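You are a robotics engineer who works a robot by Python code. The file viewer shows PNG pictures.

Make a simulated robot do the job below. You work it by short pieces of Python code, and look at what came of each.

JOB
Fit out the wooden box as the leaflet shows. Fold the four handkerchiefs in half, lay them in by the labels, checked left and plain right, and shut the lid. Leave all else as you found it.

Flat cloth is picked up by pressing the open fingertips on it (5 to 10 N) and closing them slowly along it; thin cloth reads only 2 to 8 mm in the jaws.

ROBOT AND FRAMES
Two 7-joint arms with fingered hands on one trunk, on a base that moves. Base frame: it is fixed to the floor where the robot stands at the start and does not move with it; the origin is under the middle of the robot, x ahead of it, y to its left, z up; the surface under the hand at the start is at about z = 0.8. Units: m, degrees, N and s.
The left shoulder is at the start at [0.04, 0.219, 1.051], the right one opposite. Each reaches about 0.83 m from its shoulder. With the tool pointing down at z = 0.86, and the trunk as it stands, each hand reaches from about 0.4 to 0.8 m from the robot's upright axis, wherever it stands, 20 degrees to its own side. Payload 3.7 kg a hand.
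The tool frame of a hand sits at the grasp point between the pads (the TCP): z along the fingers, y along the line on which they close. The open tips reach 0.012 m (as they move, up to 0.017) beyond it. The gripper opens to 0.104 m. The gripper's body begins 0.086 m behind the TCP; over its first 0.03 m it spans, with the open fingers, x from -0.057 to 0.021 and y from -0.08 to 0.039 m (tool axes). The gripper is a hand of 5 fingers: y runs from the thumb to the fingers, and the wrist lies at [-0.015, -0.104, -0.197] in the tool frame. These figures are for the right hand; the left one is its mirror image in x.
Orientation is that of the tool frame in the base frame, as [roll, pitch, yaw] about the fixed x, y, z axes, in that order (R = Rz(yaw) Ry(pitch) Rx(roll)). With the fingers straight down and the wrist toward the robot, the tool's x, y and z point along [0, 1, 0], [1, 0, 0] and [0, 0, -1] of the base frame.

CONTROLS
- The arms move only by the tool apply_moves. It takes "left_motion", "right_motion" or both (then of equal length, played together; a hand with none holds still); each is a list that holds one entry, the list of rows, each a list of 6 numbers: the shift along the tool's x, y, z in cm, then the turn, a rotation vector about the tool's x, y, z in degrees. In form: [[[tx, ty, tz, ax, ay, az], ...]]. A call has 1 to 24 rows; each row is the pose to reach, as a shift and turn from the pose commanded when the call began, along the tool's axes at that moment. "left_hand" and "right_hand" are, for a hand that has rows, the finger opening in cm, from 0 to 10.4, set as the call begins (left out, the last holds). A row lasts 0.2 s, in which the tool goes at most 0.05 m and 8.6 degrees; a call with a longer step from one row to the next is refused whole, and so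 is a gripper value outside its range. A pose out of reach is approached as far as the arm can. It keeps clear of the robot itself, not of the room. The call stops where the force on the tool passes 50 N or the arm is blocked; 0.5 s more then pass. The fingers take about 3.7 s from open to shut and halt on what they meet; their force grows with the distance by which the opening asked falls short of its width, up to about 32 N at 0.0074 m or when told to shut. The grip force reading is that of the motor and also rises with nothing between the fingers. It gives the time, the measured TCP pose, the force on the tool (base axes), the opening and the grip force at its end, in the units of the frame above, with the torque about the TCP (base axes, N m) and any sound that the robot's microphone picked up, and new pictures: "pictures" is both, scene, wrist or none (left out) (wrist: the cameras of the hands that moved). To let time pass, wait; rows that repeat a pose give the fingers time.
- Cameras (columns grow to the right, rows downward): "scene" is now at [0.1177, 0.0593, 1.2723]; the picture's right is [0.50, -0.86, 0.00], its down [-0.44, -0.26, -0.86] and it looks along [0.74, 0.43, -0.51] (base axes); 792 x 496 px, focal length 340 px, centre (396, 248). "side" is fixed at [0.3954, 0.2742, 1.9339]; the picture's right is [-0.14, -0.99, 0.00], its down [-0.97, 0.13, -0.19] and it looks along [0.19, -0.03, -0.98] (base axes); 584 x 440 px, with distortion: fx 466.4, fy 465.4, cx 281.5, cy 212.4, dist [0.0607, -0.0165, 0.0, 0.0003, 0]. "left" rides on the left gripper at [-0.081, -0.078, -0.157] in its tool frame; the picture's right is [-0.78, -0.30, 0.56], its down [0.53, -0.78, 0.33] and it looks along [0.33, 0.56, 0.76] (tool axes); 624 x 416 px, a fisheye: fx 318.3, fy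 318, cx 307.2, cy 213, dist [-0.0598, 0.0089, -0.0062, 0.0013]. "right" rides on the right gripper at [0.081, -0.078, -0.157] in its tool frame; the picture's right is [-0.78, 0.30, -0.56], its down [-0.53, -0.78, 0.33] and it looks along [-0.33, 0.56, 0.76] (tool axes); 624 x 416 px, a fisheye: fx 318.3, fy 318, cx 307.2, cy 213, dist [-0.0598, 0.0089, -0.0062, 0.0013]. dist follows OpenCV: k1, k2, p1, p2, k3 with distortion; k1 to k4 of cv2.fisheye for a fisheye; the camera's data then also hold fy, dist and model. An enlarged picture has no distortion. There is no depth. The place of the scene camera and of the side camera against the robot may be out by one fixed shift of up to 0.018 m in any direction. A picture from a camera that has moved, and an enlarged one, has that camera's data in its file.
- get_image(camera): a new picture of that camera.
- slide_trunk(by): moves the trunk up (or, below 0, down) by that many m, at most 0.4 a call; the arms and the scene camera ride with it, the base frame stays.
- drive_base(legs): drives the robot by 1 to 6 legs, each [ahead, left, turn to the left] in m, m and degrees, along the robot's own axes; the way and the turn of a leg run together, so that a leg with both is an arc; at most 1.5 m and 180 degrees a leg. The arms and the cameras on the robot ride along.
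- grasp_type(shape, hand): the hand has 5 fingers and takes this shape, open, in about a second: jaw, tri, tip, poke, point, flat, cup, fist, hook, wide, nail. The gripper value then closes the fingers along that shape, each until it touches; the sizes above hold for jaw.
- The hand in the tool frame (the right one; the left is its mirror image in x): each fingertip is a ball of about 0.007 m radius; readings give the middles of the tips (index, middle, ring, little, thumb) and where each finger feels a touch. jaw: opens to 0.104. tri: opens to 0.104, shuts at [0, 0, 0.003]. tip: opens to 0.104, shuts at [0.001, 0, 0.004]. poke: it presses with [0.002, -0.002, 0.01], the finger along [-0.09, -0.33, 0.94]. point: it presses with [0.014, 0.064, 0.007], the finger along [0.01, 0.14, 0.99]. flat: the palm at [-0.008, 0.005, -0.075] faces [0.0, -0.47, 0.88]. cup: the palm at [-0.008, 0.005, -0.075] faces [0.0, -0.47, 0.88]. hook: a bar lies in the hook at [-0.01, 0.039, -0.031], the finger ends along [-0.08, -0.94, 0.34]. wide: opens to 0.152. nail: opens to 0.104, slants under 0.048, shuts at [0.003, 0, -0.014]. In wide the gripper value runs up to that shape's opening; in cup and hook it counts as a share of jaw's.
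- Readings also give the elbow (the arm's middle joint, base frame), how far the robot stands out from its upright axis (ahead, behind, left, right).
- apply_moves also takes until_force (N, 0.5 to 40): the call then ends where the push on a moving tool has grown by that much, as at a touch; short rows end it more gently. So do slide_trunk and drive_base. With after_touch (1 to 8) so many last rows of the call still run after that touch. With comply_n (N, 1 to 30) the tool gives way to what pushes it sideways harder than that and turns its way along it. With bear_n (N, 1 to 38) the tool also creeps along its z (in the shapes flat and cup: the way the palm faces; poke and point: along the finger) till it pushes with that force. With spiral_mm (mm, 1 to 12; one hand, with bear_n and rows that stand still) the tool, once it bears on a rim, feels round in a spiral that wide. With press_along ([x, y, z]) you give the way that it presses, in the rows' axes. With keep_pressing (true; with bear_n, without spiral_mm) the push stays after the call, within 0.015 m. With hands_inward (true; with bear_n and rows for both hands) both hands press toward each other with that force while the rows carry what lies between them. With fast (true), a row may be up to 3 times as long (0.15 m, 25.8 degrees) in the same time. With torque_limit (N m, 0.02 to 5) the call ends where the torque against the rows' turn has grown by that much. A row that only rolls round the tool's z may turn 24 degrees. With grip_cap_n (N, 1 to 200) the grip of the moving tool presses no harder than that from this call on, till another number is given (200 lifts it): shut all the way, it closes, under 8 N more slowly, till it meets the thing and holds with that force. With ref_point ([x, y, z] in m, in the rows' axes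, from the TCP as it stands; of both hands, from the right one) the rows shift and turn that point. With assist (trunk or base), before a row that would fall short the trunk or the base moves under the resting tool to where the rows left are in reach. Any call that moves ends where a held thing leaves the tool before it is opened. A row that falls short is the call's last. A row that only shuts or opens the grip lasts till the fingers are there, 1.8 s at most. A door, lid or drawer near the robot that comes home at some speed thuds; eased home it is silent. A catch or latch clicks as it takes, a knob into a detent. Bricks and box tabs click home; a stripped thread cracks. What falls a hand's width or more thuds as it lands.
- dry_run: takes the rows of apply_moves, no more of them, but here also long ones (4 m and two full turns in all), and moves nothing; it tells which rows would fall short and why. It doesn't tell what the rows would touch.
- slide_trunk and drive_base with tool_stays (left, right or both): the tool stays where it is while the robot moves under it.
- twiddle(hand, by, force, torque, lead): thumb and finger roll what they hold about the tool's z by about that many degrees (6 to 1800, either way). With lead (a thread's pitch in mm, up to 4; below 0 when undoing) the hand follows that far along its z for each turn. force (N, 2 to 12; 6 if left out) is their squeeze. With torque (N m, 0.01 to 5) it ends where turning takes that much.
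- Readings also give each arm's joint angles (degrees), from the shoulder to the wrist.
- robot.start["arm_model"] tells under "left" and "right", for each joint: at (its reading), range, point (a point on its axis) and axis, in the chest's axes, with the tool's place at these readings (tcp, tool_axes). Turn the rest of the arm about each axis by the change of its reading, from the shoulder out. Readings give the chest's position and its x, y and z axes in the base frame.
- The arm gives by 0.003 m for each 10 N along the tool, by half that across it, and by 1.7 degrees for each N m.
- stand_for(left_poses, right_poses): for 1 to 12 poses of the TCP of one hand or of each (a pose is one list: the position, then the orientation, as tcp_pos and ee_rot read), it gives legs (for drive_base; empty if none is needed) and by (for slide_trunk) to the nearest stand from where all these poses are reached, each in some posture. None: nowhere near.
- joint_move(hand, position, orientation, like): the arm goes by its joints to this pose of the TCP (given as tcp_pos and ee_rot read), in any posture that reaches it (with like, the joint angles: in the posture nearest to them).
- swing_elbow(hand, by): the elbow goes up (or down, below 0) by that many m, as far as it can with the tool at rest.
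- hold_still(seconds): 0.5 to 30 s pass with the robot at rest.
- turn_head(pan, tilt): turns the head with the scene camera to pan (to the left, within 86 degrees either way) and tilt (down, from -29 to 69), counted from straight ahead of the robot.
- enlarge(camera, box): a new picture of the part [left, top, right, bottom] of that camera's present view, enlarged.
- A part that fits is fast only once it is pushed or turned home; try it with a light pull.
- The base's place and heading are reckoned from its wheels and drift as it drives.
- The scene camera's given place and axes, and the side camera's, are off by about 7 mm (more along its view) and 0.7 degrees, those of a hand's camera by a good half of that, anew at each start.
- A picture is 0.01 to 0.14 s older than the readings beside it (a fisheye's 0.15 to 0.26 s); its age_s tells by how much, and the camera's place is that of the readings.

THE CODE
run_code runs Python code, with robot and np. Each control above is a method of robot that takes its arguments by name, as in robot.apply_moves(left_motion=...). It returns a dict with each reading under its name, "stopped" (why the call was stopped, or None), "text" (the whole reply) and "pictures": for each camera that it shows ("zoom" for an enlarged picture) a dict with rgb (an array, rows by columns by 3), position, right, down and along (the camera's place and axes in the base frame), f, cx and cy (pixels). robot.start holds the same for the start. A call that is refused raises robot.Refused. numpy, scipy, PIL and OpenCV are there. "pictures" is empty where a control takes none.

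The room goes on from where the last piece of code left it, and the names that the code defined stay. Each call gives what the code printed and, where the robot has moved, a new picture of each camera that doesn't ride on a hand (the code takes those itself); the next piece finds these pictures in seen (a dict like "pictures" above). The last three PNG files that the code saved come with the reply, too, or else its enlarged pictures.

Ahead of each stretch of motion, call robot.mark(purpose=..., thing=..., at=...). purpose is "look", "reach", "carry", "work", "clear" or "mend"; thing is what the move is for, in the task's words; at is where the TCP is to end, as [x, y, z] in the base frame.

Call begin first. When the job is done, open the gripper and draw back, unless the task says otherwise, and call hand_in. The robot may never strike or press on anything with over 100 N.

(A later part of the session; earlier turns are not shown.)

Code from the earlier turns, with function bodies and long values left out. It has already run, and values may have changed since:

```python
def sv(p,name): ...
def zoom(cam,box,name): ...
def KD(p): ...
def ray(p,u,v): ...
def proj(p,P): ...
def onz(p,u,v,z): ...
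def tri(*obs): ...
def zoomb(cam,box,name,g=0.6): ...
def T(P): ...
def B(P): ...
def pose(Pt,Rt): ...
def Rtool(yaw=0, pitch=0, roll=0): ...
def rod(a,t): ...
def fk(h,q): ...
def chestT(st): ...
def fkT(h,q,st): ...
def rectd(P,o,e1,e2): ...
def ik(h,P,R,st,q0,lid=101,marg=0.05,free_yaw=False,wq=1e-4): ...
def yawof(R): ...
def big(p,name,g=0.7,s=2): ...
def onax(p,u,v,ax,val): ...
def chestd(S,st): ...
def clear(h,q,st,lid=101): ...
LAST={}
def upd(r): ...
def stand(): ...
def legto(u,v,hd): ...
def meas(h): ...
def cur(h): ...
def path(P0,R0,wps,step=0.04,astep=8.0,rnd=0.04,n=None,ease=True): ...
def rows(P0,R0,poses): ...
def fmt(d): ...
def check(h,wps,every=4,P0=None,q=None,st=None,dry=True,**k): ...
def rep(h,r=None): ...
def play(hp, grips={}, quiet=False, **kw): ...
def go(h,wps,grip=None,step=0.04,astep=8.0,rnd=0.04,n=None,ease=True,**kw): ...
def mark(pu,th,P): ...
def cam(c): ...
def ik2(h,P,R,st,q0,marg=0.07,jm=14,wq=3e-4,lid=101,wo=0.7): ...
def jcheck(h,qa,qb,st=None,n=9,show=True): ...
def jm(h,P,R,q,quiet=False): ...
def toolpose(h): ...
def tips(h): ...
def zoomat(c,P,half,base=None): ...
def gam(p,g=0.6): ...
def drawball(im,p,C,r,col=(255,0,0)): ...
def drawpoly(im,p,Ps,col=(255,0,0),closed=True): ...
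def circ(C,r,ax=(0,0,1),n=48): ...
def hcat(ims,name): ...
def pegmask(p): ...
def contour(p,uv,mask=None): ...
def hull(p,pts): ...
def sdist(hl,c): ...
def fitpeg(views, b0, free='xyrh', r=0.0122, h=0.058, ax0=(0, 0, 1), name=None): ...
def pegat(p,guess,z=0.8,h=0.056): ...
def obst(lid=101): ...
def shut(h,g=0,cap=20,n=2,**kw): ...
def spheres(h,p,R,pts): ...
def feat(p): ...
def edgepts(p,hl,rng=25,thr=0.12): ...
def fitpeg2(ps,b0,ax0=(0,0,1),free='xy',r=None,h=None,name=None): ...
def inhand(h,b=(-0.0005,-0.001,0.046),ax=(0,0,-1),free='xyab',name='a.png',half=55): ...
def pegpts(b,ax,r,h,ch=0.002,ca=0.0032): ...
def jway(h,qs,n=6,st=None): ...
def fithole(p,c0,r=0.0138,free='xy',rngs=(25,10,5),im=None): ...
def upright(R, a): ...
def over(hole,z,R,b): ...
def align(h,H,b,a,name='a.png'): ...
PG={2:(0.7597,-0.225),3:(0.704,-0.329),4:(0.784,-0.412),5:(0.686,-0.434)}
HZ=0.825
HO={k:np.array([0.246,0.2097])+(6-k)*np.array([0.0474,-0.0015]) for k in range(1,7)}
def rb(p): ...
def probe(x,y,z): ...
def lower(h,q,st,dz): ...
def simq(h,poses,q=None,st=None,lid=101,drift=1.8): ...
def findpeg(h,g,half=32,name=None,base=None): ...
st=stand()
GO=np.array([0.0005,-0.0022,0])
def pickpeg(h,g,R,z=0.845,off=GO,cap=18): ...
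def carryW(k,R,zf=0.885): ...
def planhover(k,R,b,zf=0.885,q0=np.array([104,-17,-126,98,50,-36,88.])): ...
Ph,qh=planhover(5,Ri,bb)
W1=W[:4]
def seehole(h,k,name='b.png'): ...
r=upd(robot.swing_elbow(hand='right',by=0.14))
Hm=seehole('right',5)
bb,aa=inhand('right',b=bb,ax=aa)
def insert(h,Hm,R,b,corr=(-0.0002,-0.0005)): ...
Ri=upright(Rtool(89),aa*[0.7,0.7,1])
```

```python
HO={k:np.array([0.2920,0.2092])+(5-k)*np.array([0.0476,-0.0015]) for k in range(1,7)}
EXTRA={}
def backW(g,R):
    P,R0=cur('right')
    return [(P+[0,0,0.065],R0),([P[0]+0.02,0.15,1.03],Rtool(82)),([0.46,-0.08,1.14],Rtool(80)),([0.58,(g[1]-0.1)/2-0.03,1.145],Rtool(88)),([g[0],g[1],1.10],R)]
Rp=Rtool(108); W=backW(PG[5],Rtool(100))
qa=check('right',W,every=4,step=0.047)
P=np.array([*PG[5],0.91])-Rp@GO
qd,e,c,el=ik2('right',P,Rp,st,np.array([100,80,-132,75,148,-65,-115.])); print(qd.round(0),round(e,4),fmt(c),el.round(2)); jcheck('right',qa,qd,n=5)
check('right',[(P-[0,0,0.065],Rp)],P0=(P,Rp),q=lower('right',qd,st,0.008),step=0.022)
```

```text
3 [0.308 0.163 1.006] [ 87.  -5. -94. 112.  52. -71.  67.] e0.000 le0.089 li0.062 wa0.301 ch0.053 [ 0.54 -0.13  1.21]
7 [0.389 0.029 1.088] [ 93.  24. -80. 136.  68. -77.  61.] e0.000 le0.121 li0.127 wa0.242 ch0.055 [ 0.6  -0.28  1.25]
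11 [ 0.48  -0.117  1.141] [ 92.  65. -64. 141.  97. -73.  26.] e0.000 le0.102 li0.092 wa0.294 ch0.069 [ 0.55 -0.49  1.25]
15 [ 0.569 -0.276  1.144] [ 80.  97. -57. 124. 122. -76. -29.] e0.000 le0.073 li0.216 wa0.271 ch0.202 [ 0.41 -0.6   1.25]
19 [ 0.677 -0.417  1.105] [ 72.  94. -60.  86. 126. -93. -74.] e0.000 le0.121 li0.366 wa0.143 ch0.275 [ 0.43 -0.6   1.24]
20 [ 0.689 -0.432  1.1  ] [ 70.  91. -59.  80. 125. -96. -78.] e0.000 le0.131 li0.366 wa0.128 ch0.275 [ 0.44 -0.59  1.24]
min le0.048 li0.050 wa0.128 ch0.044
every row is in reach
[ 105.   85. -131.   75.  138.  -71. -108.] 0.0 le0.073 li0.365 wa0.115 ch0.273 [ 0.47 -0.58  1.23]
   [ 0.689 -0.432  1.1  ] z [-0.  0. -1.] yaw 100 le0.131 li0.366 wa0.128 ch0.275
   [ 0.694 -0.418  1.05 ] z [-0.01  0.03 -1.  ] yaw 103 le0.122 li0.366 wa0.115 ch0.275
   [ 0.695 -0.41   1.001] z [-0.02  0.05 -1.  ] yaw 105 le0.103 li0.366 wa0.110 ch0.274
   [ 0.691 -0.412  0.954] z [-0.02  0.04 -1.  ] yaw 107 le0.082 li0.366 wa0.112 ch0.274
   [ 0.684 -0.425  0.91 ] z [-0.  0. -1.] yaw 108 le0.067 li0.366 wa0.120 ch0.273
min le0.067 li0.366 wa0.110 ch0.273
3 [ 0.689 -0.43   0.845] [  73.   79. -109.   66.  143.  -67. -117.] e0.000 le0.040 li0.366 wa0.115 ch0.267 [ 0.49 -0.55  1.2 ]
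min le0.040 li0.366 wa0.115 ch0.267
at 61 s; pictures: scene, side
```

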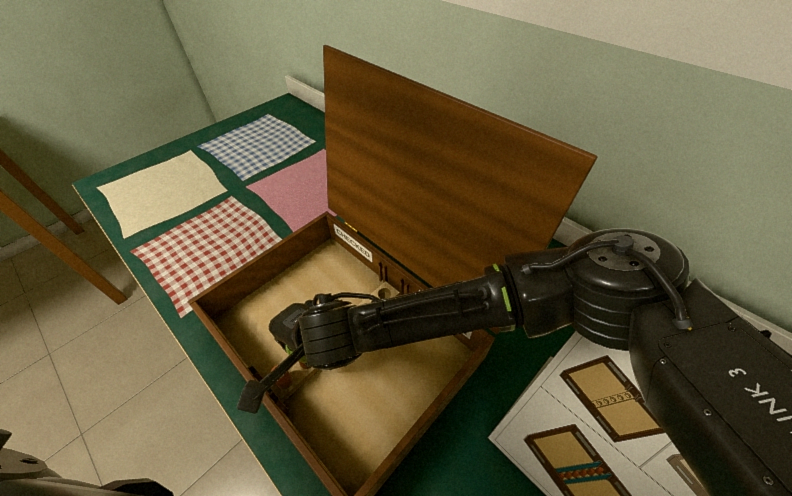

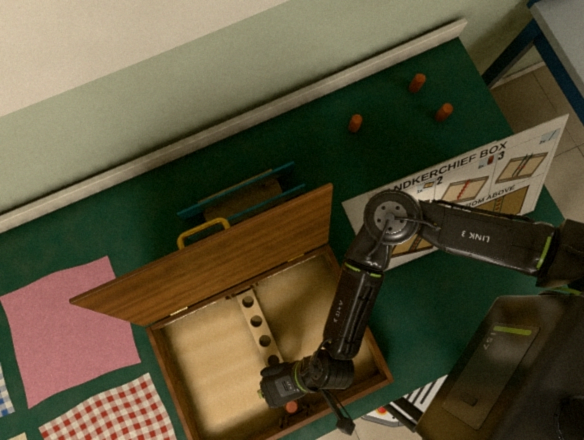

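```python
def fetch(k,Rp,Rv,q0,off=GO,zg=0.845,minc=0.025):
    global bb,aa
    W=backW(PG[k],Rv); P0,_=cur('right')
    mark('clear','peg',P0+[0,0,0.06]); shut('right',4.2,200,1,quiet=True)
    mark('reach','peg',[*PG[k],zg]); r=go('right',W,step=0.047); assert not r['stopped']
    P=np.array([*PG[k],zg+0.065])-Rp@off
    qd,e,c,el=ik2('right',P,Rp,stand(),q0); jcheck('right',np.array(LAST['right_joint angles']),qd,n=5,show=False)
    jm('right',P,Rp,qd)
    o=simq('right',path(P,Rp,[(P-[0,0,0.065],Rp)],step=0.022)); print('at grip',fmt(o[-1][2])); assert o[-1][2]['leaf']>minc
    bb,aa=pickpeg('right',PG[k],Rp,zg,off)
fetch(5,Rp,Rtool(100),qd)
```

```text
right P [ 0.6918 -0.4314  1.1004] yaw 100.1 z [-0.002 -0.    -1.   ] F [0.2 0.2 0.2] w 0.0423 g 0.0 q [ 62.  91. -49.  79. 125. -96. -78.] el [ 0.443 -0.591  1.238] le0.135 li0.368 wa0.125 ch0.275 cz 1.231
   > right joints allow a turn about the tool's z of: [270.0, -30.0]
min le0.072 li0.368 wa0.106 ch0.272
right P [ 0.6898 -0.4296  0.9097] yaw 107.8 z [-0.002  0.005 -1.   ] F [0.2 0.2 0. ] w 0.0423 g 0.0 q [  94.   84. -120.   73.  138.  -73. -108.] el [ 0.472 -0.572  1.227] le0.071 li0.368 wa0.113 ch0.272 cz 1.233
at grip le0.045 li0.368 wa0.115 ch0.267
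peg [ 0.6875 -0.4339] 1.036
right P [ 0.6873 -0.4311  0.8451] yaw 107.9 z [ 0.002 -0.001 -1.   ] F [0.1 0.1 0. ] w 0.0388 g 0.0 q [  78.   79. -116.   67.  145.  -66. -117.] el [ 0.491 -0.556  1.208] le0.043 li0.368 wa0.116 ch0.268 cz 1.232
   > right joints allow a turn about the tool's z of: [60.0, -90.0]
right P [ 0.6873 -0.4315  0.8453] yaw 107.9 z [ 0.002 -0.001 -1.   ] F [0.1 0.1 0. ] w 0.0178 g 12.6 q [  78.   79. -116.   67.  145.  -66. -117.] el [ 0.491 -0.556  1.208] le0.043 li0.368 wa0.116 ch0.268 cz 1.232
   > left_mean force: [-0.1, 0.09, 0.01]
   > right_mean force: [0.06, 0.11, 0.13]
   > right_touch: [[0.0059, 0.0111, 0.0043], [-0.0073, 0.0115, 0.0036], -, -, [-0.0006, -0.0117, 0.0026]]
   > right joints allow a turn about the tool's z of: [60.0, -90.0]
in hand: bottom [ 0.001  -0.0029  0.0453] axis [-0.032  0.027 -0.999] at pads [-0.0004 -0.0017  0.0035] med 0.4997
at 74 s; pictures: scene, side, a.png
```

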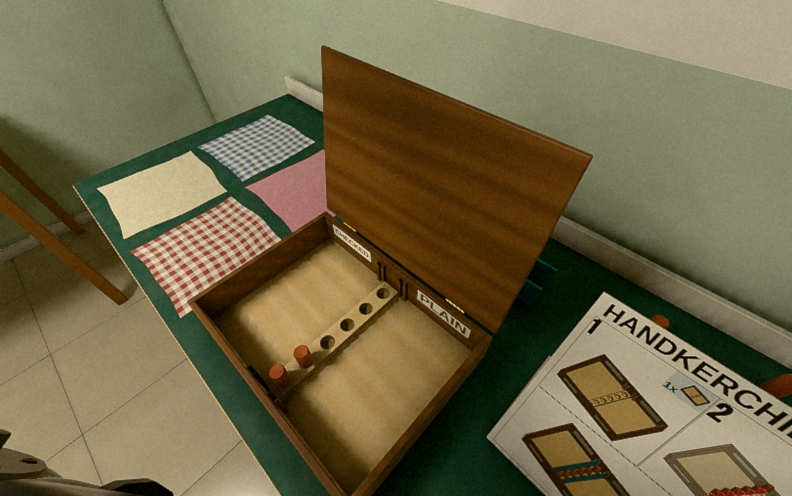

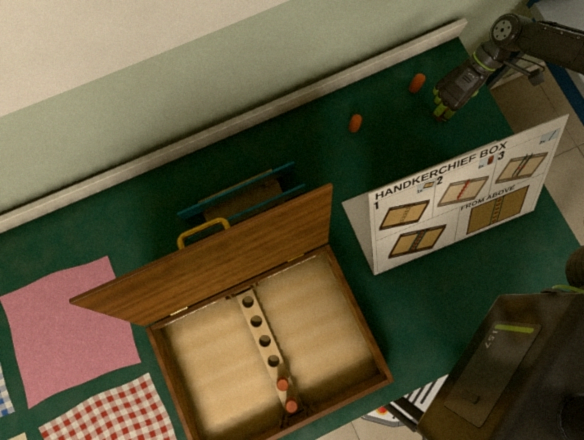

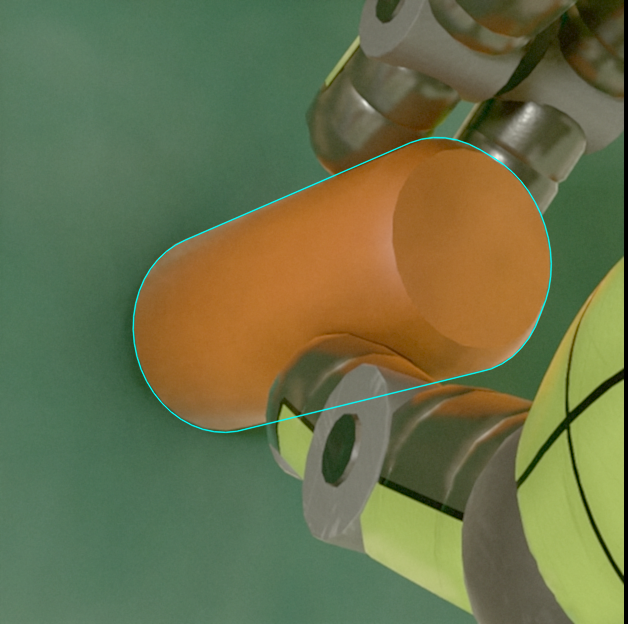

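```python
EXTRA={'right':(([0,0,0.035],0.016),)}
def carryW(k,R,zf=0.885):
    P,R0=cur('right'); H=HO[k]; y=yawof(R)
    return [(P+[0,0,0.10],R0),([min(P[0],0.70),P[1]+0.01,1.12],Rtool((yawof(R0)+90)/2)),([0.58,(P[1]-0.1)/2,1.17],Rtool(82)),([0.46,-0.04,1.13],Rtool((y+80)/2)),([H[0]+0.012,0.15,1.01],Rtool(y)),(over(H,zf,R,bb),R)]
for y in (45,65):
    Ri=Rtool(y); W=carryW(4,Ri); q=check('right',W,every=30,step=0.047)
    check('right',[(over(HO[4],0.812,Ri,bb),Ri)],P0=W[-1],q=q,n=20,every=10)
```

```text
23 [0.342 0.209 0.93 ] [  79.  -18. -102.   91.   42.  -86.   98.] e0.000 le0.072 li0.053 wa0.355 ch0.094 [ 0.48 -0.08  1.17]
min le0.042 li0.051 wa0.116 ch0.074
every row is in reach
9 [0.342 0.209 0.894] [ 66. -17. -99.  88.  30. -89.  91.] e0.000 le0.039 li0.063 wa0.367 ch0.094 [ 0.47 -0.1   1.11]
19 [0.342 0.209 0.857] [ 54. -16. -95.  85.  18. -88.  83.] e0.000 le0.031 li0.085 wa0.391 ch0.072 [ 0.45 -0.11  1.05]
min le0.031 li0.053 wa0.356 ch0.072
23 [0.342 0.21  0.93 ] [ 76. -12. -99.  95.  40. -75.  78.] e0.000 le0.044 li0.053 wa0.332 ch0.111 [ 0.51 -0.11  1.16]
min le0.042 li0.053 wa0.116 ch0.080
every row is in reach
9 [0.342 0.21  0.894] [ 63. -11. -95.  92.  30. -77.  70.] e0.000 le0.014 li0.069 wa0.348 ch0.101 [ 0.49 -0.12  1.09]
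19 [0.342 0.21  0.857] [ 53. -10. -91.  89.  20. -76.  63.] e0.000 le0.009 li0.089 wa0.373 ch0.078 [ 0.47 -0.14  1.04]
min le0.009 li0.054 wa0.333 ch0.078
at 74 s; pictures: scene, side
```

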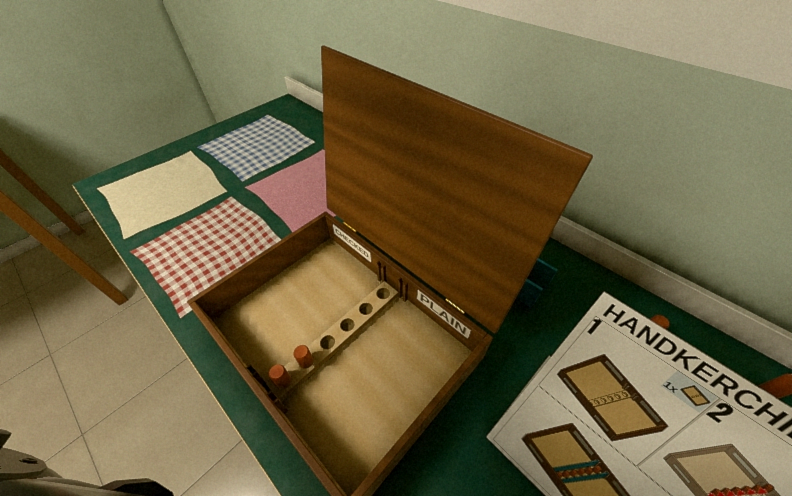

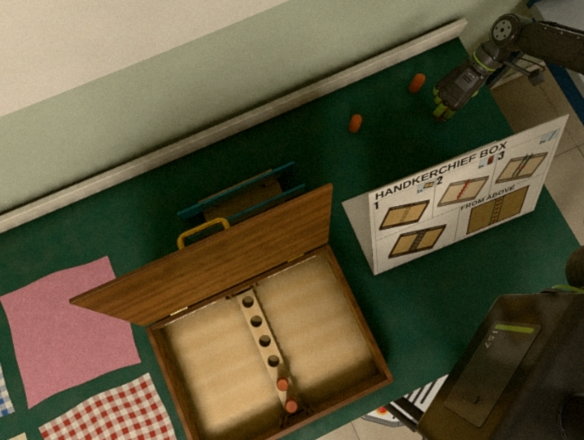

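```python
Ri=Rtool(45); W=carryW(4,Ri)
mark('carry','peg',[*HO[4],0.857])
r=go('right',W,step=0.047)
Hm=seehole('right',4); bb,aa=inhand('right',b=bb,ax=aa)
```

```text
right P [0.3426 0.2095 0.9304] yaw 45.2 z [ 0.002  0.    -1.   ] F [ 0.1  0.1 -0.1] w 0.0182 g 12.9 q [ 73. -16. -97.  93.  36. -91.  93.] el [ 0.483 -0.089  1.141] le0.050 li0.053 wa0.355 ch0.093 cz 1.232
   > right_touch: [[0.0046, 0.009, 0.0036], [-0.007, 0.0135, 0.0041], -, -, [-0.0019, -0.0124, 0.0039]]
   > right joints allow a turn about the tool's z of: [10.0, -130.0]
hole 4 [0.3396 0.2077] {'x': 0.3405, 'y': 0.2086, 'z': 0.825, 'r': 0.0136, 'med': 0.1237, 'n': 67.0}
in hand: bottom [-0.0023 -0.0033  0.0453] axis [ 0.008  0.016 -1.   ] at pads [-0.002  -0.0027  0.0035] med 0.9031
at 80 s; pictures: scene, side, b.png, a.png
```

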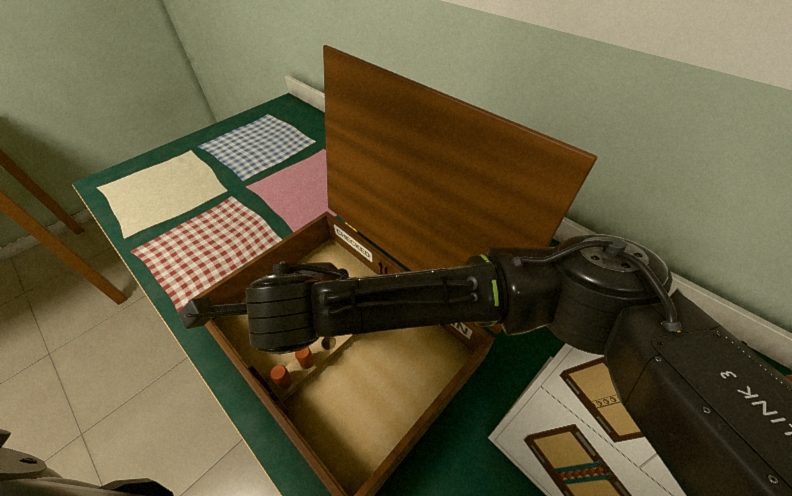

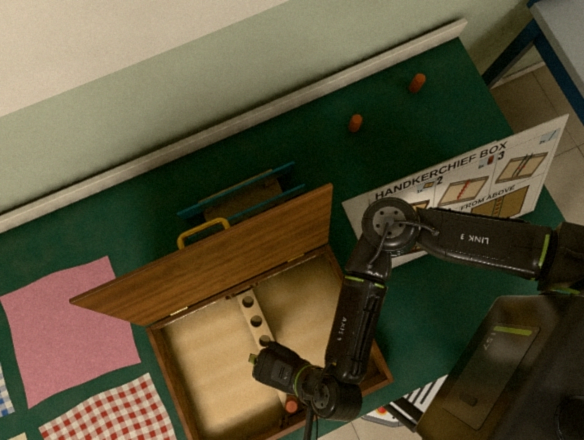

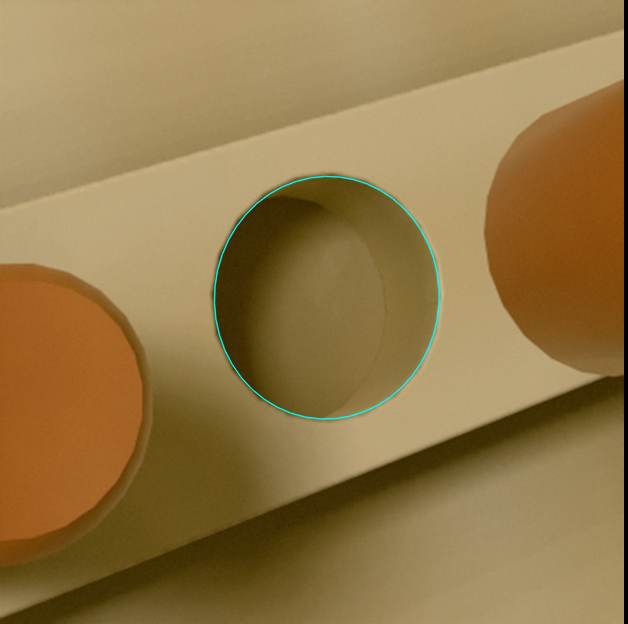

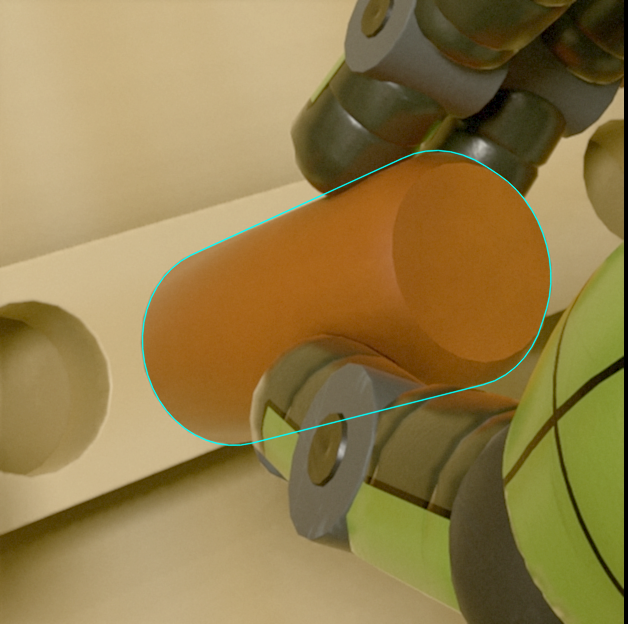

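```python
Ri=upright(Rtool(45),aa*[0.7,0.7,1])
ft=insert('right',Hm,Ri,bb,corr=(-0.0005,-0.0002))
```

```text
right P [0.34   0.2125 0.8561] yaw 45.2 z [ 0.001  0.011 -1.   ] F [-0.3 -0.2  2.5] w 0.0178 g 17.3 q [ 51. -15. -93.  86.  15. -88.  82.] el [ 0.443 -0.119  1.044] le0.030 li0.089 wa0.396 ch0.068 cz 1.232
   > right_touch: [[0.0049, 0.0094, 0.0043], [-0.0078, 0.0125, 0.0029], -, -, [-0.0011, -0.0117, 0.0033]]
   > right joints allow a turn about the tool's z of: [0.0, -130.0]
   > stopped in row 6 (right hand): the force on the tool changed by as much as was asked; the commanded pose now lies on the row's line, as far along as the tool got
foot [0.3394 0.209  0.8108]
at 83 s; pictures: scene, side, a.png
```

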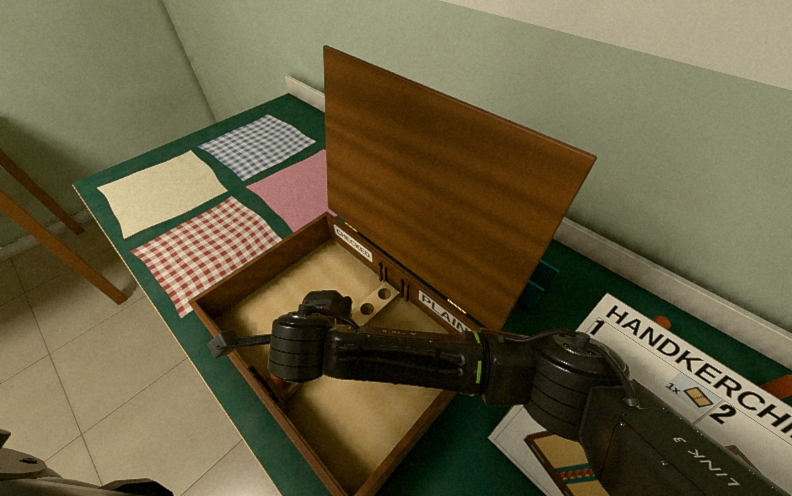

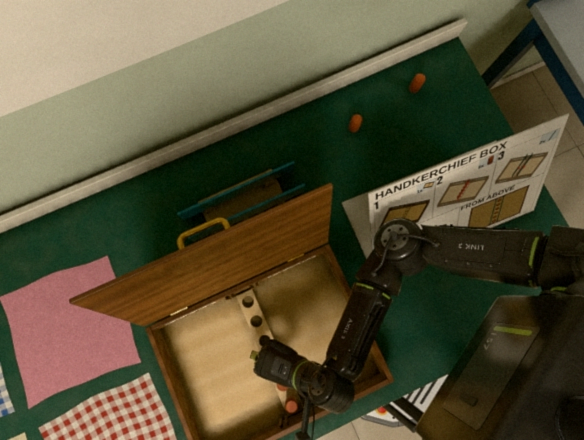

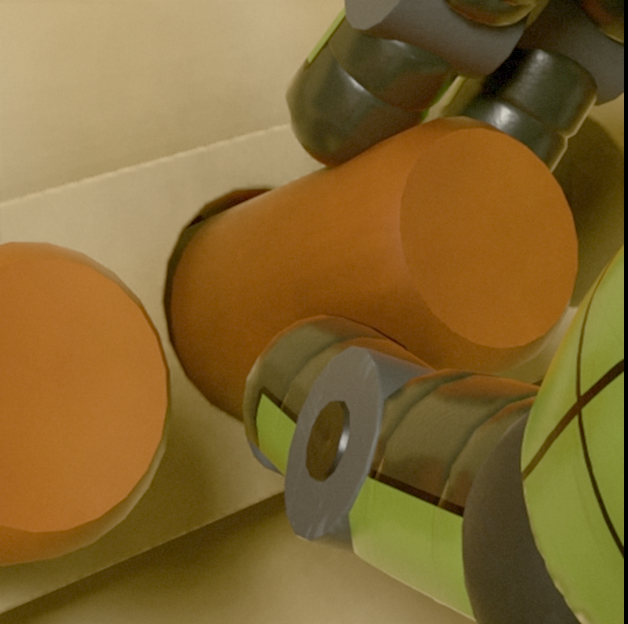

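```python
EXTRA={}
def backW(g,R):
    P,R0=cur('right'); y=yawof(R0)
    return [(P+[0,0,0.065],R0),([P[0],0.19,1.06],Rtool(y+3)),([0.42,0.05,1.14],Rtool(y+10)),([0.50,-0.10,1.15],Rtool(60)),([0.60,(g[1]-0.1)/2-0.02,1.145],Rtool(62)),([g[0]-0.02,g[1],1.10],R)]
Rp=Rtool(65); W=backW(PG[4],Rp)
qa=check('right',W,every=3,step=0.047)
for k in (4,2):
    P=np.array([*PG[k],0.91])-Rp@GO
    qd,e,c,el=ik2('right',P,Rp,st,np.array([100,75,-128,70,145,-45,-75.])); print(qd.round(0),round(e,4),fmt(c),el.round(2))
    check('right',[(P-[0,0,0.065],Rp)],P0=(P,Rp),q=lower('right',qd,st,0.012),step=0.022)
```

```text
2 [0.34  0.204 0.976] [  58.  -17.  -81.   97.   22. -104.   75.] e0.000 le0.038 li0.072 wa0.383 ch0.084 [ 0.46 -0.1   1.08]
5 [0.364 0.148 1.084] [  73.  -11.  -70.  111.   41. -114.   76.] e0.000 le0.038 li0.053 wa0.329 ch0.085 [ 0.51 -0.11  1.15]
8 [0.426 0.038 1.139] [  80.   12.  -58.  130.   62. -113.   72.] e0.000 le0.066 li0.101 wa0.259 ch0.095 [ 0.58 -0.21  1.19]
11 [ 0.492 -0.084  1.149] [  72.   40.  -39.  141.   78. -107.   54.] e0.000 le0.052 li0.067 wa0.250 ch0.096 [ 0.59 -0.37  1.17]
14 [ 0.56  -0.205  1.147] [ 47.  75. -13. 136.  94. -87.  22.] e0.000 le0.069 li0.153 wa0.283 ch0.127 [ 0.49 -0.55  1.19]
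17 [ 0.644 -0.312  1.133] [ 30. 113. -26. 117. 125. -52. -25.] e0.000 le0.099 li0.269 wa0.198 ch0.243 [ 0.38 -0.6   1.34]
20 [ 0.75  -0.398  1.104] [ 28.  91. -15.  85. 114. -75. -43.] e0.000 le0.141 li0.366 wa0.093 ch0.275 [ 0.45 -0.59  1.24]
21 [ 0.765 -0.411  1.1  ] [ 32.  83. -12.  79. 106. -83. -45.] e0.000 le0.103 li0.366 wa0.077 ch0.273 [ 0.46 -0.58  1.21]
min le0.032 li0.053 wa0.077 ch0.070
every row is in reach
[ 101.   80. -129.   71.  142.  -46.  -74.] 0.0 le0.083 li0.365 wa0.056 ch0.269 [ 0.5  -0.56  1.23]
3 [ 0.787 -0.409  0.845] [  71.   75. -106.   61.  148.  -44.  -84.] e0.000 le0.043 li0.366 wa0.056 ch0.262 [ 0.51 -0.54  1.19]
min le0.043 li0.366 wa0.056 ch0.262
[ 104.   65. -133.   90.  120.  -26.  -35.] 0.0 le0.075 li0.236 wa0.081 ch0.252 [ 0.55 -0.5   1.25]
3 [ 0.761 -0.224  0.845] [  83.   64. -117.   82.  120.  -24.  -42.] e0.000 le0.056 li0.241 wa0.081 ch0.249 [ 0.55 -0.49  1.2 ]
min le0.056 li0.237 wa0.081 ch0.249
at 83 s; pictures: scene, side
```

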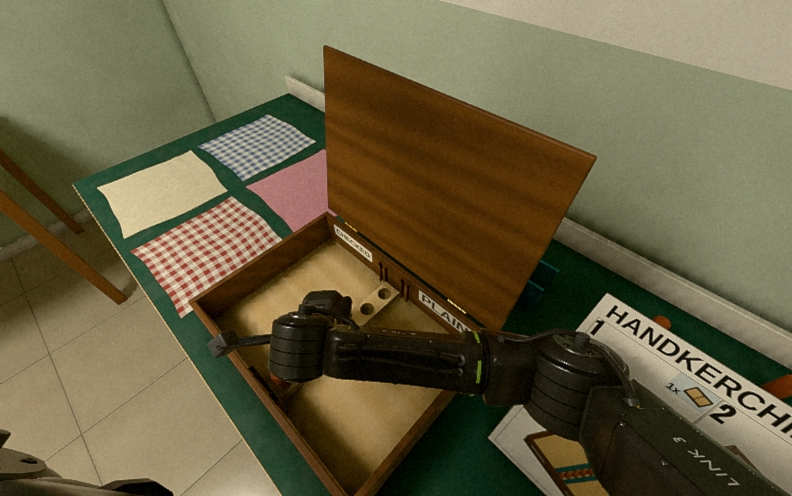

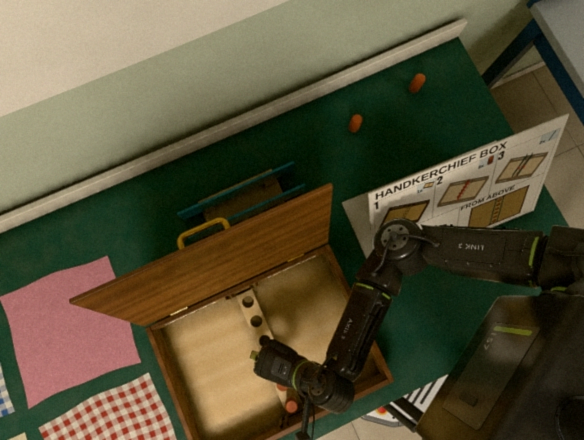

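```python
def fetch(k,Rp,Rv,q0,off=GO,zg=0.845,minc=0.025,up=1.22):
    global bb,aa
    P0,_=cur('right')
    mark('clear','peg',P0+[0,0,0.06]); shut('right',4.0,200,1,quiet=True)
    dz=up-LAST['right_elbow'][2]
    if dz>0.04: r=upd(robot.swing_elbow(hand='right',by=float(dz))); rep('right',r)
    W=backW(PG[k],Rv); P,R=cur('right'); o=simq('right',path(P,R,W,step=0.047)); c={k_:min(x[2][k_] for x in o) for k_ in o[0][2]}; print('way',fmt(c)); assert min(c.values())>0.035
    mark('reach','peg',[*PG[k],zg]); r=go('right',W,step=0.047); assert not r['stopped']
    P=np.array([*PG[k],zg+0.065])-Rp@off
    qd,e,c,el=ik2('right',P,Rp,stand(),q0); jcheck('right',np.array(LAST['right_joint angles']),qd,n=5,show=False)
    jm('right',P,Rp,qd)
    o=simq('right',path(P,Rp,[(P-[0,0,0.065],Rp)],step=0.022)); print('at grip',fmt(o[-1][2])); assert o[-1][2]['leaf']>minc
    bb,aa=pickpeg('right',PG[k],Rp,zg,off)
def backW(g,R):
    P,R0=cur('right'); y=yawof(R0)
    return [(P+[0,0,0.065],R0),([P[0]+0.01,0.17,1.03],Rtool(y+5)),([0.48,-0.07,1.14],Rtool(60)),([0.60,(g[1]-0.1)/2-0.02,1.145],Rtool(62)),([g[0]-0.02,g[1],1.10],R)]
fetch(4,Rp,Rp,np.array([101,80,-129,71,142,-46,-74.]))
```

```text
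right P [0.3406 0.2114 0.8557] yaw 45.1 z [ 0.002  0.01  -1.   ] F [0.2 0.2 0.1] w 0.0406 g 0.0 q [  82.  -23. -118.   86.   44.  -72.  110.] el [ 0.466 -0.062  1.181] le0.096 li0.061 wa0.373 ch0.091 cz 1.230
   > right hand out of reach, approached as far as the arm can: row 1
way le0.071 li0.057 wa0.077 ch0.084
right P [ 0.7632 -0.4132  1.1001] yaw 64.5 z [ 0.004  0.    -1.   ] F [0.2 0.2 0.1] w 0.0406 g 0.3 q [ 74.  89. -61.  80. 114. -76. -46.] el [ 0.453 -0.586  1.235] le0.133 li0.368 wa0.078 ch0.275 cz 1.232
   > right joints allow a turn about the tool's z of: [130.0, -60.0]
min le0.082 li0.368 wa0.056 ch0.268
right P [ 0.7877 -0.4092  0.9098] yaw 65.1 z [-0.001  0.002 -1.   ] F [0.  0.1 0.2] w 0.0406 g 0.1 q [  94.   80. -121.   69.  141.  -47.  -74.] el [ 0.492 -0.557  1.228] le0.079 li0.368 wa0.054 ch0.268 cz 1.232
at grip le0.049 li0.368 wa0.056 ch0.262
peg [ 0.784  -0.4138] 1.2252
right P [ 0.7858 -0.4118  0.8453] yaw 65.2 z [-0.001  0.002 -1.   ] F [-0.   0.2  0.1] w 0.0406 g 0.0 q [  76.   75. -112.   62.  152.  -43.  -85.] el [ 0.507 -0.539  1.2  ] le0.047 li0.367 wa0.055 ch0.263 cz 1.232
   > right joints allow a turn about the tool's z of: [20.0, -40.0]
right P [ 0.7855 -0.4122  0.8449] yaw 65.1 z [-0.001  0.002 -1.   ] F [0.  0.1 0.3] w 0.0206 g 12.6 q [  76.   75. -112.   62.  152.  -43.  -86.] el [ 0.507 -0.539  1.2  ] le0.047 li0.367 wa0.056 ch0.263 cz 1.232
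   > left_mean force: [-0.38, 0.32, -0.42]
   > right_mean force: [-0.15, 0.16, 0.22]
   > right_touch: [[0.0064, 0.0114, 0.0049], [-0.0055, 0.013, 0.0028], -, -, [-0.0005, -0.0121, 0.0016]]
   > right joints allow a turn about the tool's z of: [20.0, -40.0]
in hand: bottom [ 0.0007 -0.0015  0.0449] axis [ 0.001 -0.009 -1.   ] at pads [ 0.0007 -0.0018  0.0035] med 0.6194
at 96 s; pictures: scene, side, a.png
```

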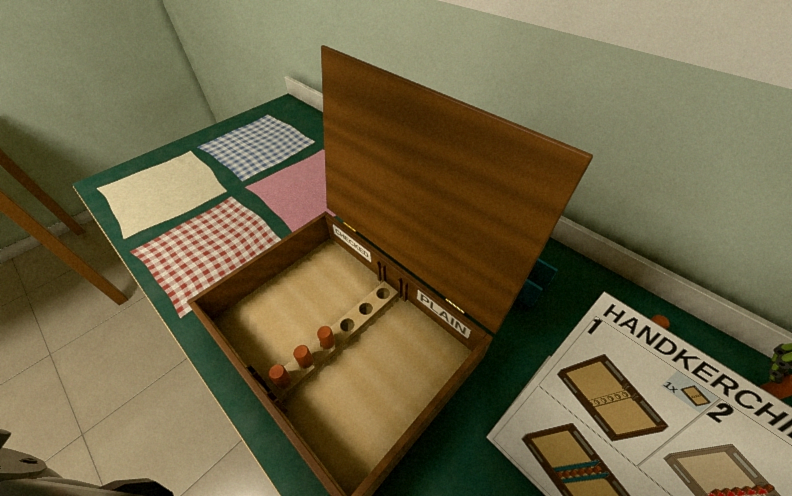

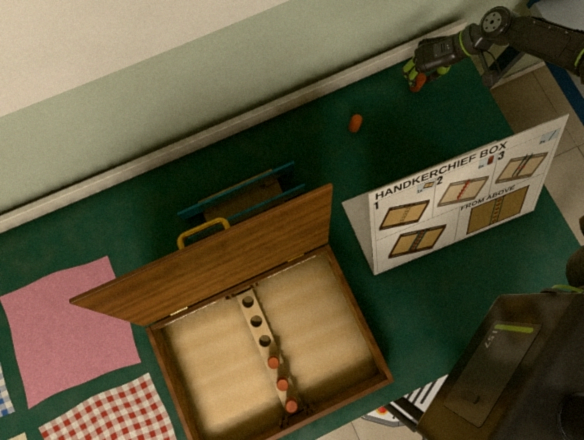

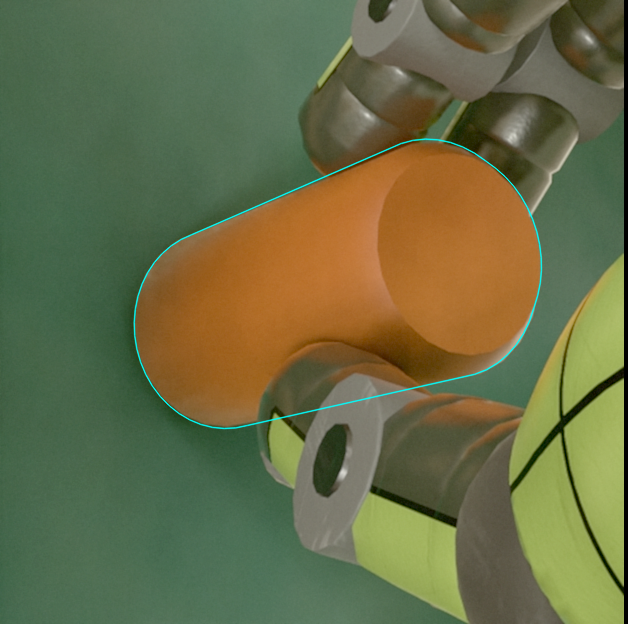

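```python
EXTRA={'right':(([0,0,0.035],0.016),)}
HO={k:np.array([0.3400,0.2085])+(4-k)*np.array([0.0478,-0.0013]) for k in range(1,7)}
def carryW(k,R,zf=0.885):
    P,R0=cur('right'); H=HO[k]; y=yawof(R)
    return [(P+[0,0,0.10],R0),([min(P[0],0.73),P[1]+0.01,1.12],Rtool(65)),([0.58,(P[1]-0.1)/2,1.17],Rtool(62)),([0.47,-0.04,1.13],Rtool((y+60)/2)),([min(H[0]+0.012,0.42),0.15,1.01],Rtool(y)),(over(H,zf,R,bb),R)]
for k,y in ((3,20),(3,35),(2,15),(2,30)):
    Ri=Rtool(y); W=carryW(k,Ri); print(k,y); q=check('right',W,every=30,step=0.047)
    check('right',[(over(HO[k],0.812,Ri,bb),Ri)],P0=W[-1],q=q,n=20,every=20)
```

```text
3 20
23 [0.389 0.207 0.93 ] [  81.  -21. -103.   82.   49.  -95.  114.] e0.000 le0.089 li0.058 wa0.365 ch0.107 [ 0.47 -0.07  1.18]
min le0.041 li0.051 wa0.057 ch0.086
every row is in reach
19 [0.389 0.207 0.857] [ 57. -19. -95.  75.  22. -97. 102.] e0.000 le0.046 li0.079 wa0.396 ch0.075 [ 0.44 -0.1   1.07]
min le0.046 li0.057 wa0.366 ch0.075
3 35
23 [0.389 0.208 0.93 ] [  80.  -16. -102.   88.   44.  -88.  102.] e0.000 le0.069 li0.050 wa0.344 ch0.115 [ 0.5  -0.09  1.18]
min le0.041 li0.050 wa0.057 ch0.091
every row is in reach
19 [0.389 0.208 0.857] [ 56. -14. -93.  81.  19. -90.  89.] e0.000 le0.024 li0.080 wa0.379 ch0.080 [ 0.46 -0.12  1.06]
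min le0.024 li0.051 wa0.344 ch0.080
2 15
23 [0.437 0.206 0.93 ] [  81.  -18. -102.   79.   49.  -93.  113.] e0.000 le0.080 li0.051 wa0.350 ch0.113 [ 0.49 -0.08  1.18]
min le0.041 li0.050 wa0.057 ch0.084
every row is in reach
19 [0.437 0.206 0.857] [ 59. -17. -92.  72.  23. -96. 101.] e0.000 le0.035 li0.048 wa0.381 ch0.083 [ 0.46 -0.1   1.08]
min le0.035 li0.048 wa0.350 ch0.083
2 30
23 [0.437 0.206 0.93 ] [  80.  -12. -101.   85.   44.  -87.  101.] e0.000 le0.062 li0.051 wa0.329 ch0.121 [ 0.51 -0.1   1.18]
min le0.041 li0.051 wa0.057 ch0.089
every row is in reach
19 [0.437 0.206 0.857] [ 57. -11. -90.  79.  20. -88.  88.] e0.000 le0.014 li0.045 wa0.365 ch0.087 [ 0.48 -0.13  1.07]
min le0.014 li0.045 wa0.330 ch0.087
at 96 s; pictures: scene, side
```

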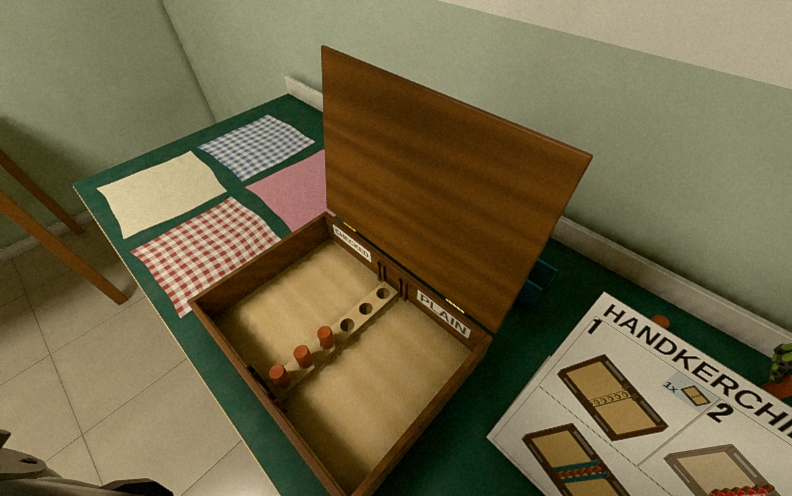

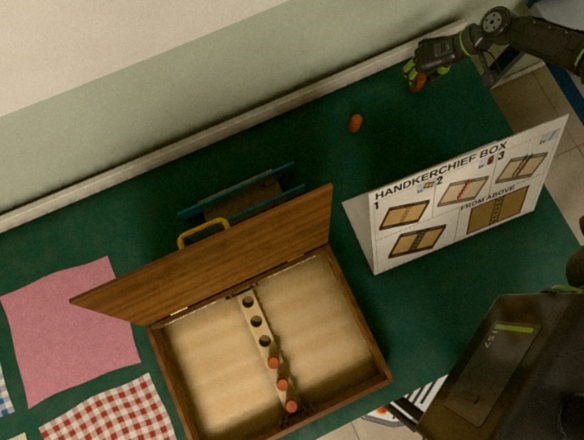

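```python
def place(k,y):
    global bb,aa,Hm
    Ri=Rtool(y); W=carryW(k,Ri)
    mark('carry','peg',[*HO[k],0.857])
    r=go('right',W,step=0.047); assert not r['stopped']
    Hm=seehole('right',k); bb,aa=inhand('right',b=bb,ax=aa,name='c.png')
    assert np.linalg.norm(Hm-HO[k])<0.005 and np.linalg.norm(aa[:2])<0.08
    Ri=upright(Rtool(y),aa*[0.7,0.7,1]); P,R=cur('right')
    o=simq('right',path(P,R,[(over(Hm,0.812,Ri,bb),Ri)],n=22)); c={k_:min(x[2][k_] for x in o) for k_ in o[0][2]}; print('down',fmt(c)); assert c['leaf']>0.018
    return insert('right',Hm,Ri,bb,corr=(Ri@[0.0002,-0.0005,0])[:2])
ft=place(3,28)
```

```text
right P [0.3897 0.207  0.9297] yaw 28.0 z [-0.001  0.002 -1.   ] F [ 0.   0.1 -0.2] w 0.0189 g 17.9 q [ 74. -16. -97.  87.  39. -96. 103.] el [ 0.487 -0.089  1.148] le0.054 li0.052 wa0.354 ch0.109 cz 1.233
   > right_touch: [[0.0064, 0.0106, 0.0045], [-0.008, 0.013, 0.0033], -, -, [-0.0005, -0.0127, 0.0025]]
   > right joints allow a turn about the tool's z of: [20.0, -150.0]
hole 3 [0.3878 0.2072] {'x': 0.3888, 'y': 0.2081, 'z': 0.825, 'r': 0.0136, 'med': 0.1091, 'n': 59.0}
in hand: bottom [-0.0006 -0.0023  0.0449] axis [ 0.009  0.001 -1.   ] at pads [-0.0002 -0.0022  0.0035] med 0.7585
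down le0.033 li0.053 wa0.356 ch0.067
right P [0.3892 0.21   0.8559] yaw 28.0 z [-0.001  0.002 -1.   ] F [-0.4  0.2  2.1] w 0.0192 g 18.2 q [ 56. -16. -94.  80.  20. -93.  95.] el [ 0.454 -0.108  1.066] le0.033 li0.077 wa0.386 ch0.079 cz 1.232
   > right_touch: [[0.0068, 0.0097, 0.0031], [-0.0074, 0.0132, 0.0024], -, -, [0.0, -0.0121, 0.0023]]
   > right joints allow a turn about the tool's z of: [10.0, -140.0]
   > stopped in row 6 (right hand): the force on the tool changed by as much as was asked; the commanded pose now lies on the row's line, as far along as the tool got
foot [0.3874 0.2085 0.811 ]
at 105 s; pictures: scene, side, b.png, c.png, a.png
```

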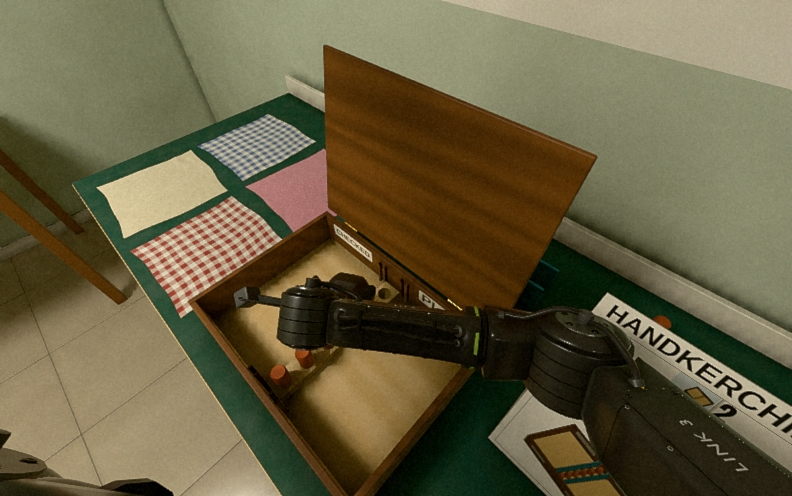

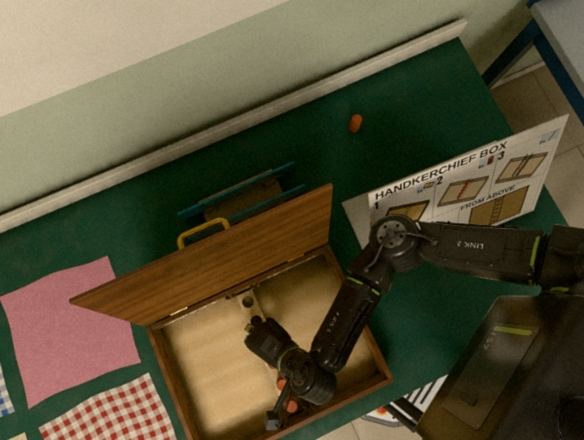

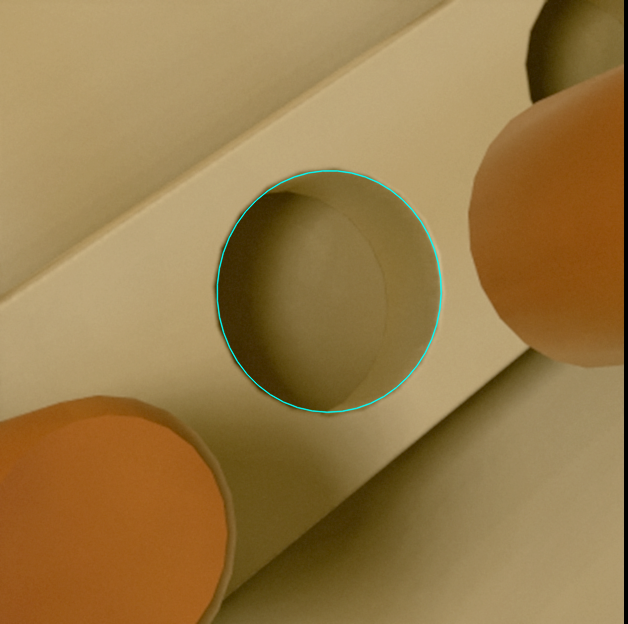

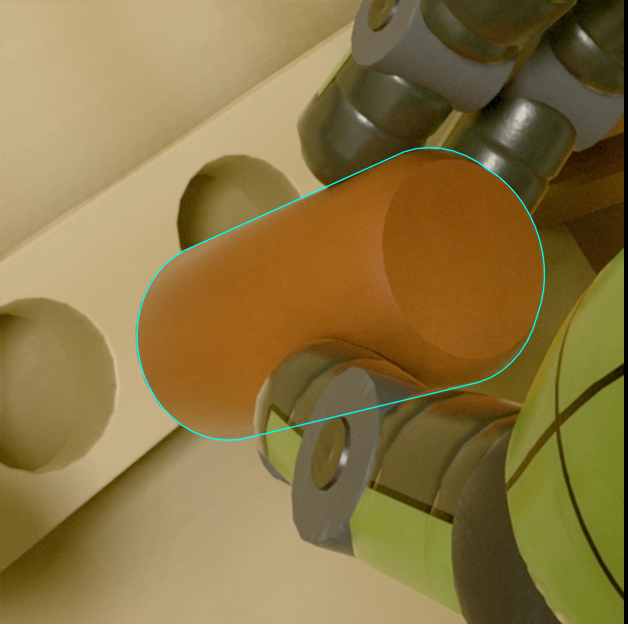

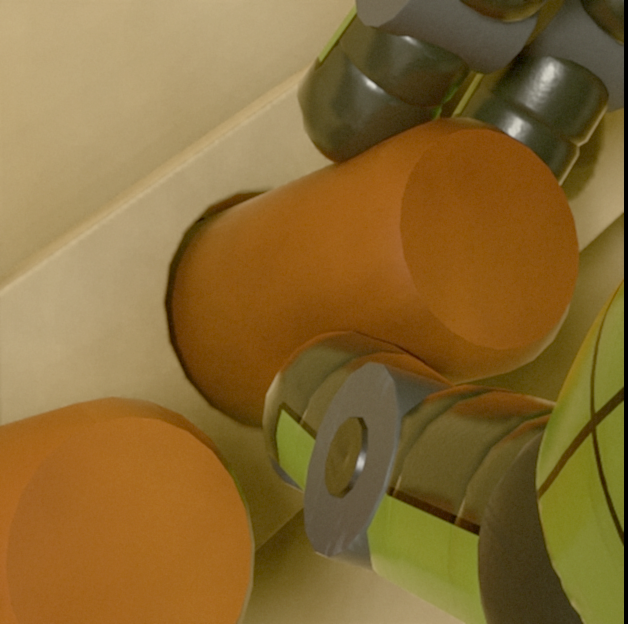

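```python
EXTRA={}
def fetch(k,Rp,Rv,q0,off=GO,zg=0.845,minc=0.025,up=1.19):
    global bb,aa
    P0,_=cur('right')
    mark('clear','peg',P0+[0,0,0.06]); shut('right',3.3,200,1,quiet=True)
    dz=up-LAST['right_elbow'][2]
    if dz>0.04: r=upd(robot.swing_elbow(hand='right',by=float(dz))); rep('right',r)
    W=backW(PG[k],Rv); P,R=cur('right'); o=simq('right',path(P,R,W,step=0.047)); c={k_:min(x[2][k_] for x in o) for k_ in o[0][2]}; print('way',fmt(c)); assert min(c.values())>0.035
    mark('reach','peg',[*PG[k],zg]); r=go('right',W,step=0.047); assert not r['stopped']
    P=np.array([*PG[k],zg+0.065])-Rp@off
    qd,e,c,el=ik2('right',P,Rp,stand(),q0); jcheck('right',np.array(LAST['right_joint angles']),qd,n=5,show=False)
    jm('right',P,Rp,qd)
    o=simq('right',path(P,Rp,[(P-[0,0,0.065],Rp)],step=0.022)); print('at grip',fmt(o[-1][2])); assert o[-1][2]['leaf']>minc
    bb,aa=pickpeg('right',PG[k],Rp,zg,off)
def backW(g,R):
    P,R0=cur('right'); y=yawof(R0)
    return [(P+[0,0,0.065],R0),([P[0]+0.005,0.17,1.03],Rtool(y+8)),([0.48,-0.08,1.14],Rtool(55)),([0.60,-0.19,1.145],Rtool(65)),([g[0]-0.02,g[1],1.10],R)]
PG[2]=PG[2]+[-0.001,-0.002]
fetch(2,Rtool(72),Rtool(70),np.array([102,64,-130,86,130,-32,-50.]))
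```

```text
right P [0.3894 0.21   0.8556] yaw 28.0 z [-0.001  0.002 -1.   ] F [ 0.   0.  -0.1] w 0.0347 g 0.0 q [  83.  -23. -119.   80.   51.  -77.  118.] el [ 0.467 -0.062  1.187] le0.101 li0.062 wa0.373 ch0.105 cz 1.232
way le0.071 li0.058 wa0.103 ch0.090
right P [ 0.7403 -0.2309  1.0978] yaw 70.0 z [-0.     0.004 -1.   ] F [0.2 0.2 0.2] w 0.0347 g 0.0 q [ 80.  74. -67.  95. 102. -70. -22.] el [ 0.515 -0.534  1.224] le0.097 li0.241 wa0.101 ch0.262 cz 1.233
   > right joints allow a turn about the tool's z of: [200.0, -140.0]
min le0.080 li0.226 wa0.082 ch0.251
right P [ 0.7605 -0.2258  0.91  ] yaw 72.0 z [-0.001  0.002 -1.   ] F [-0.1  0.2 -0.1] w 0.0347 g 0.0 q [  96.   66. -123.   86.  126.  -33.  -48.] el [ 0.541 -0.502  1.238] le0.081 li0.253 wa0.081 ch0.253 cz 1.232
at grip le0.059 li0.256 wa0.082 ch0.247
peg [ 0.7588 -0.2242] 0.6742
right P [ 0.7599 -0.222   0.8449] yaw 72.0 z [-0.001  0.002 -1.   ] F [-0.1  0.  -0.1] w 0.0403 g 0.1 q [  83.   62. -117.   79.  131.  -28.  -57.] el [ 0.552 -0.483  1.204] le0.061 li0.255 wa0.081 ch0.247 cz 1.232
   > right joints allow a turn about the tool's z of: [10.0, -80.0]
right P [ 0.76   -0.2222  0.8447] yaw 72.0 z [-0.002  0.001 -1.   ] F [ 0.1 -0.1  0.1] w 0.0203 g 12.9 q [  83.   62. -117.   79.  131.  -28.  -57.] el [ 0.552 -0.483  1.204] le0.061 li0.255 wa0.081 ch0.247 cz 1.232
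   > left_mean force: [-0.4, -0.19, -0.53]
   > right_mean force: [-0.04, -0.01, 0.21]
   > right_touch: [[0.0048, 0.0098, 0.0036], [-0.0071, 0.0117, 0.0029], -, -, [-0.0005, -0.013, 0.0036]]
   > right joints allow a turn about the tool's z of: [10.0, -80.0]
in hand: bottom [ 0.001  -0.0038  0.0447] axis [-0.005 -0.006 -1.   ] at pads [ 0.0008 -0.004   0.0035] med 0.6699
at 118 s; pictures: scene, side, a.png
```

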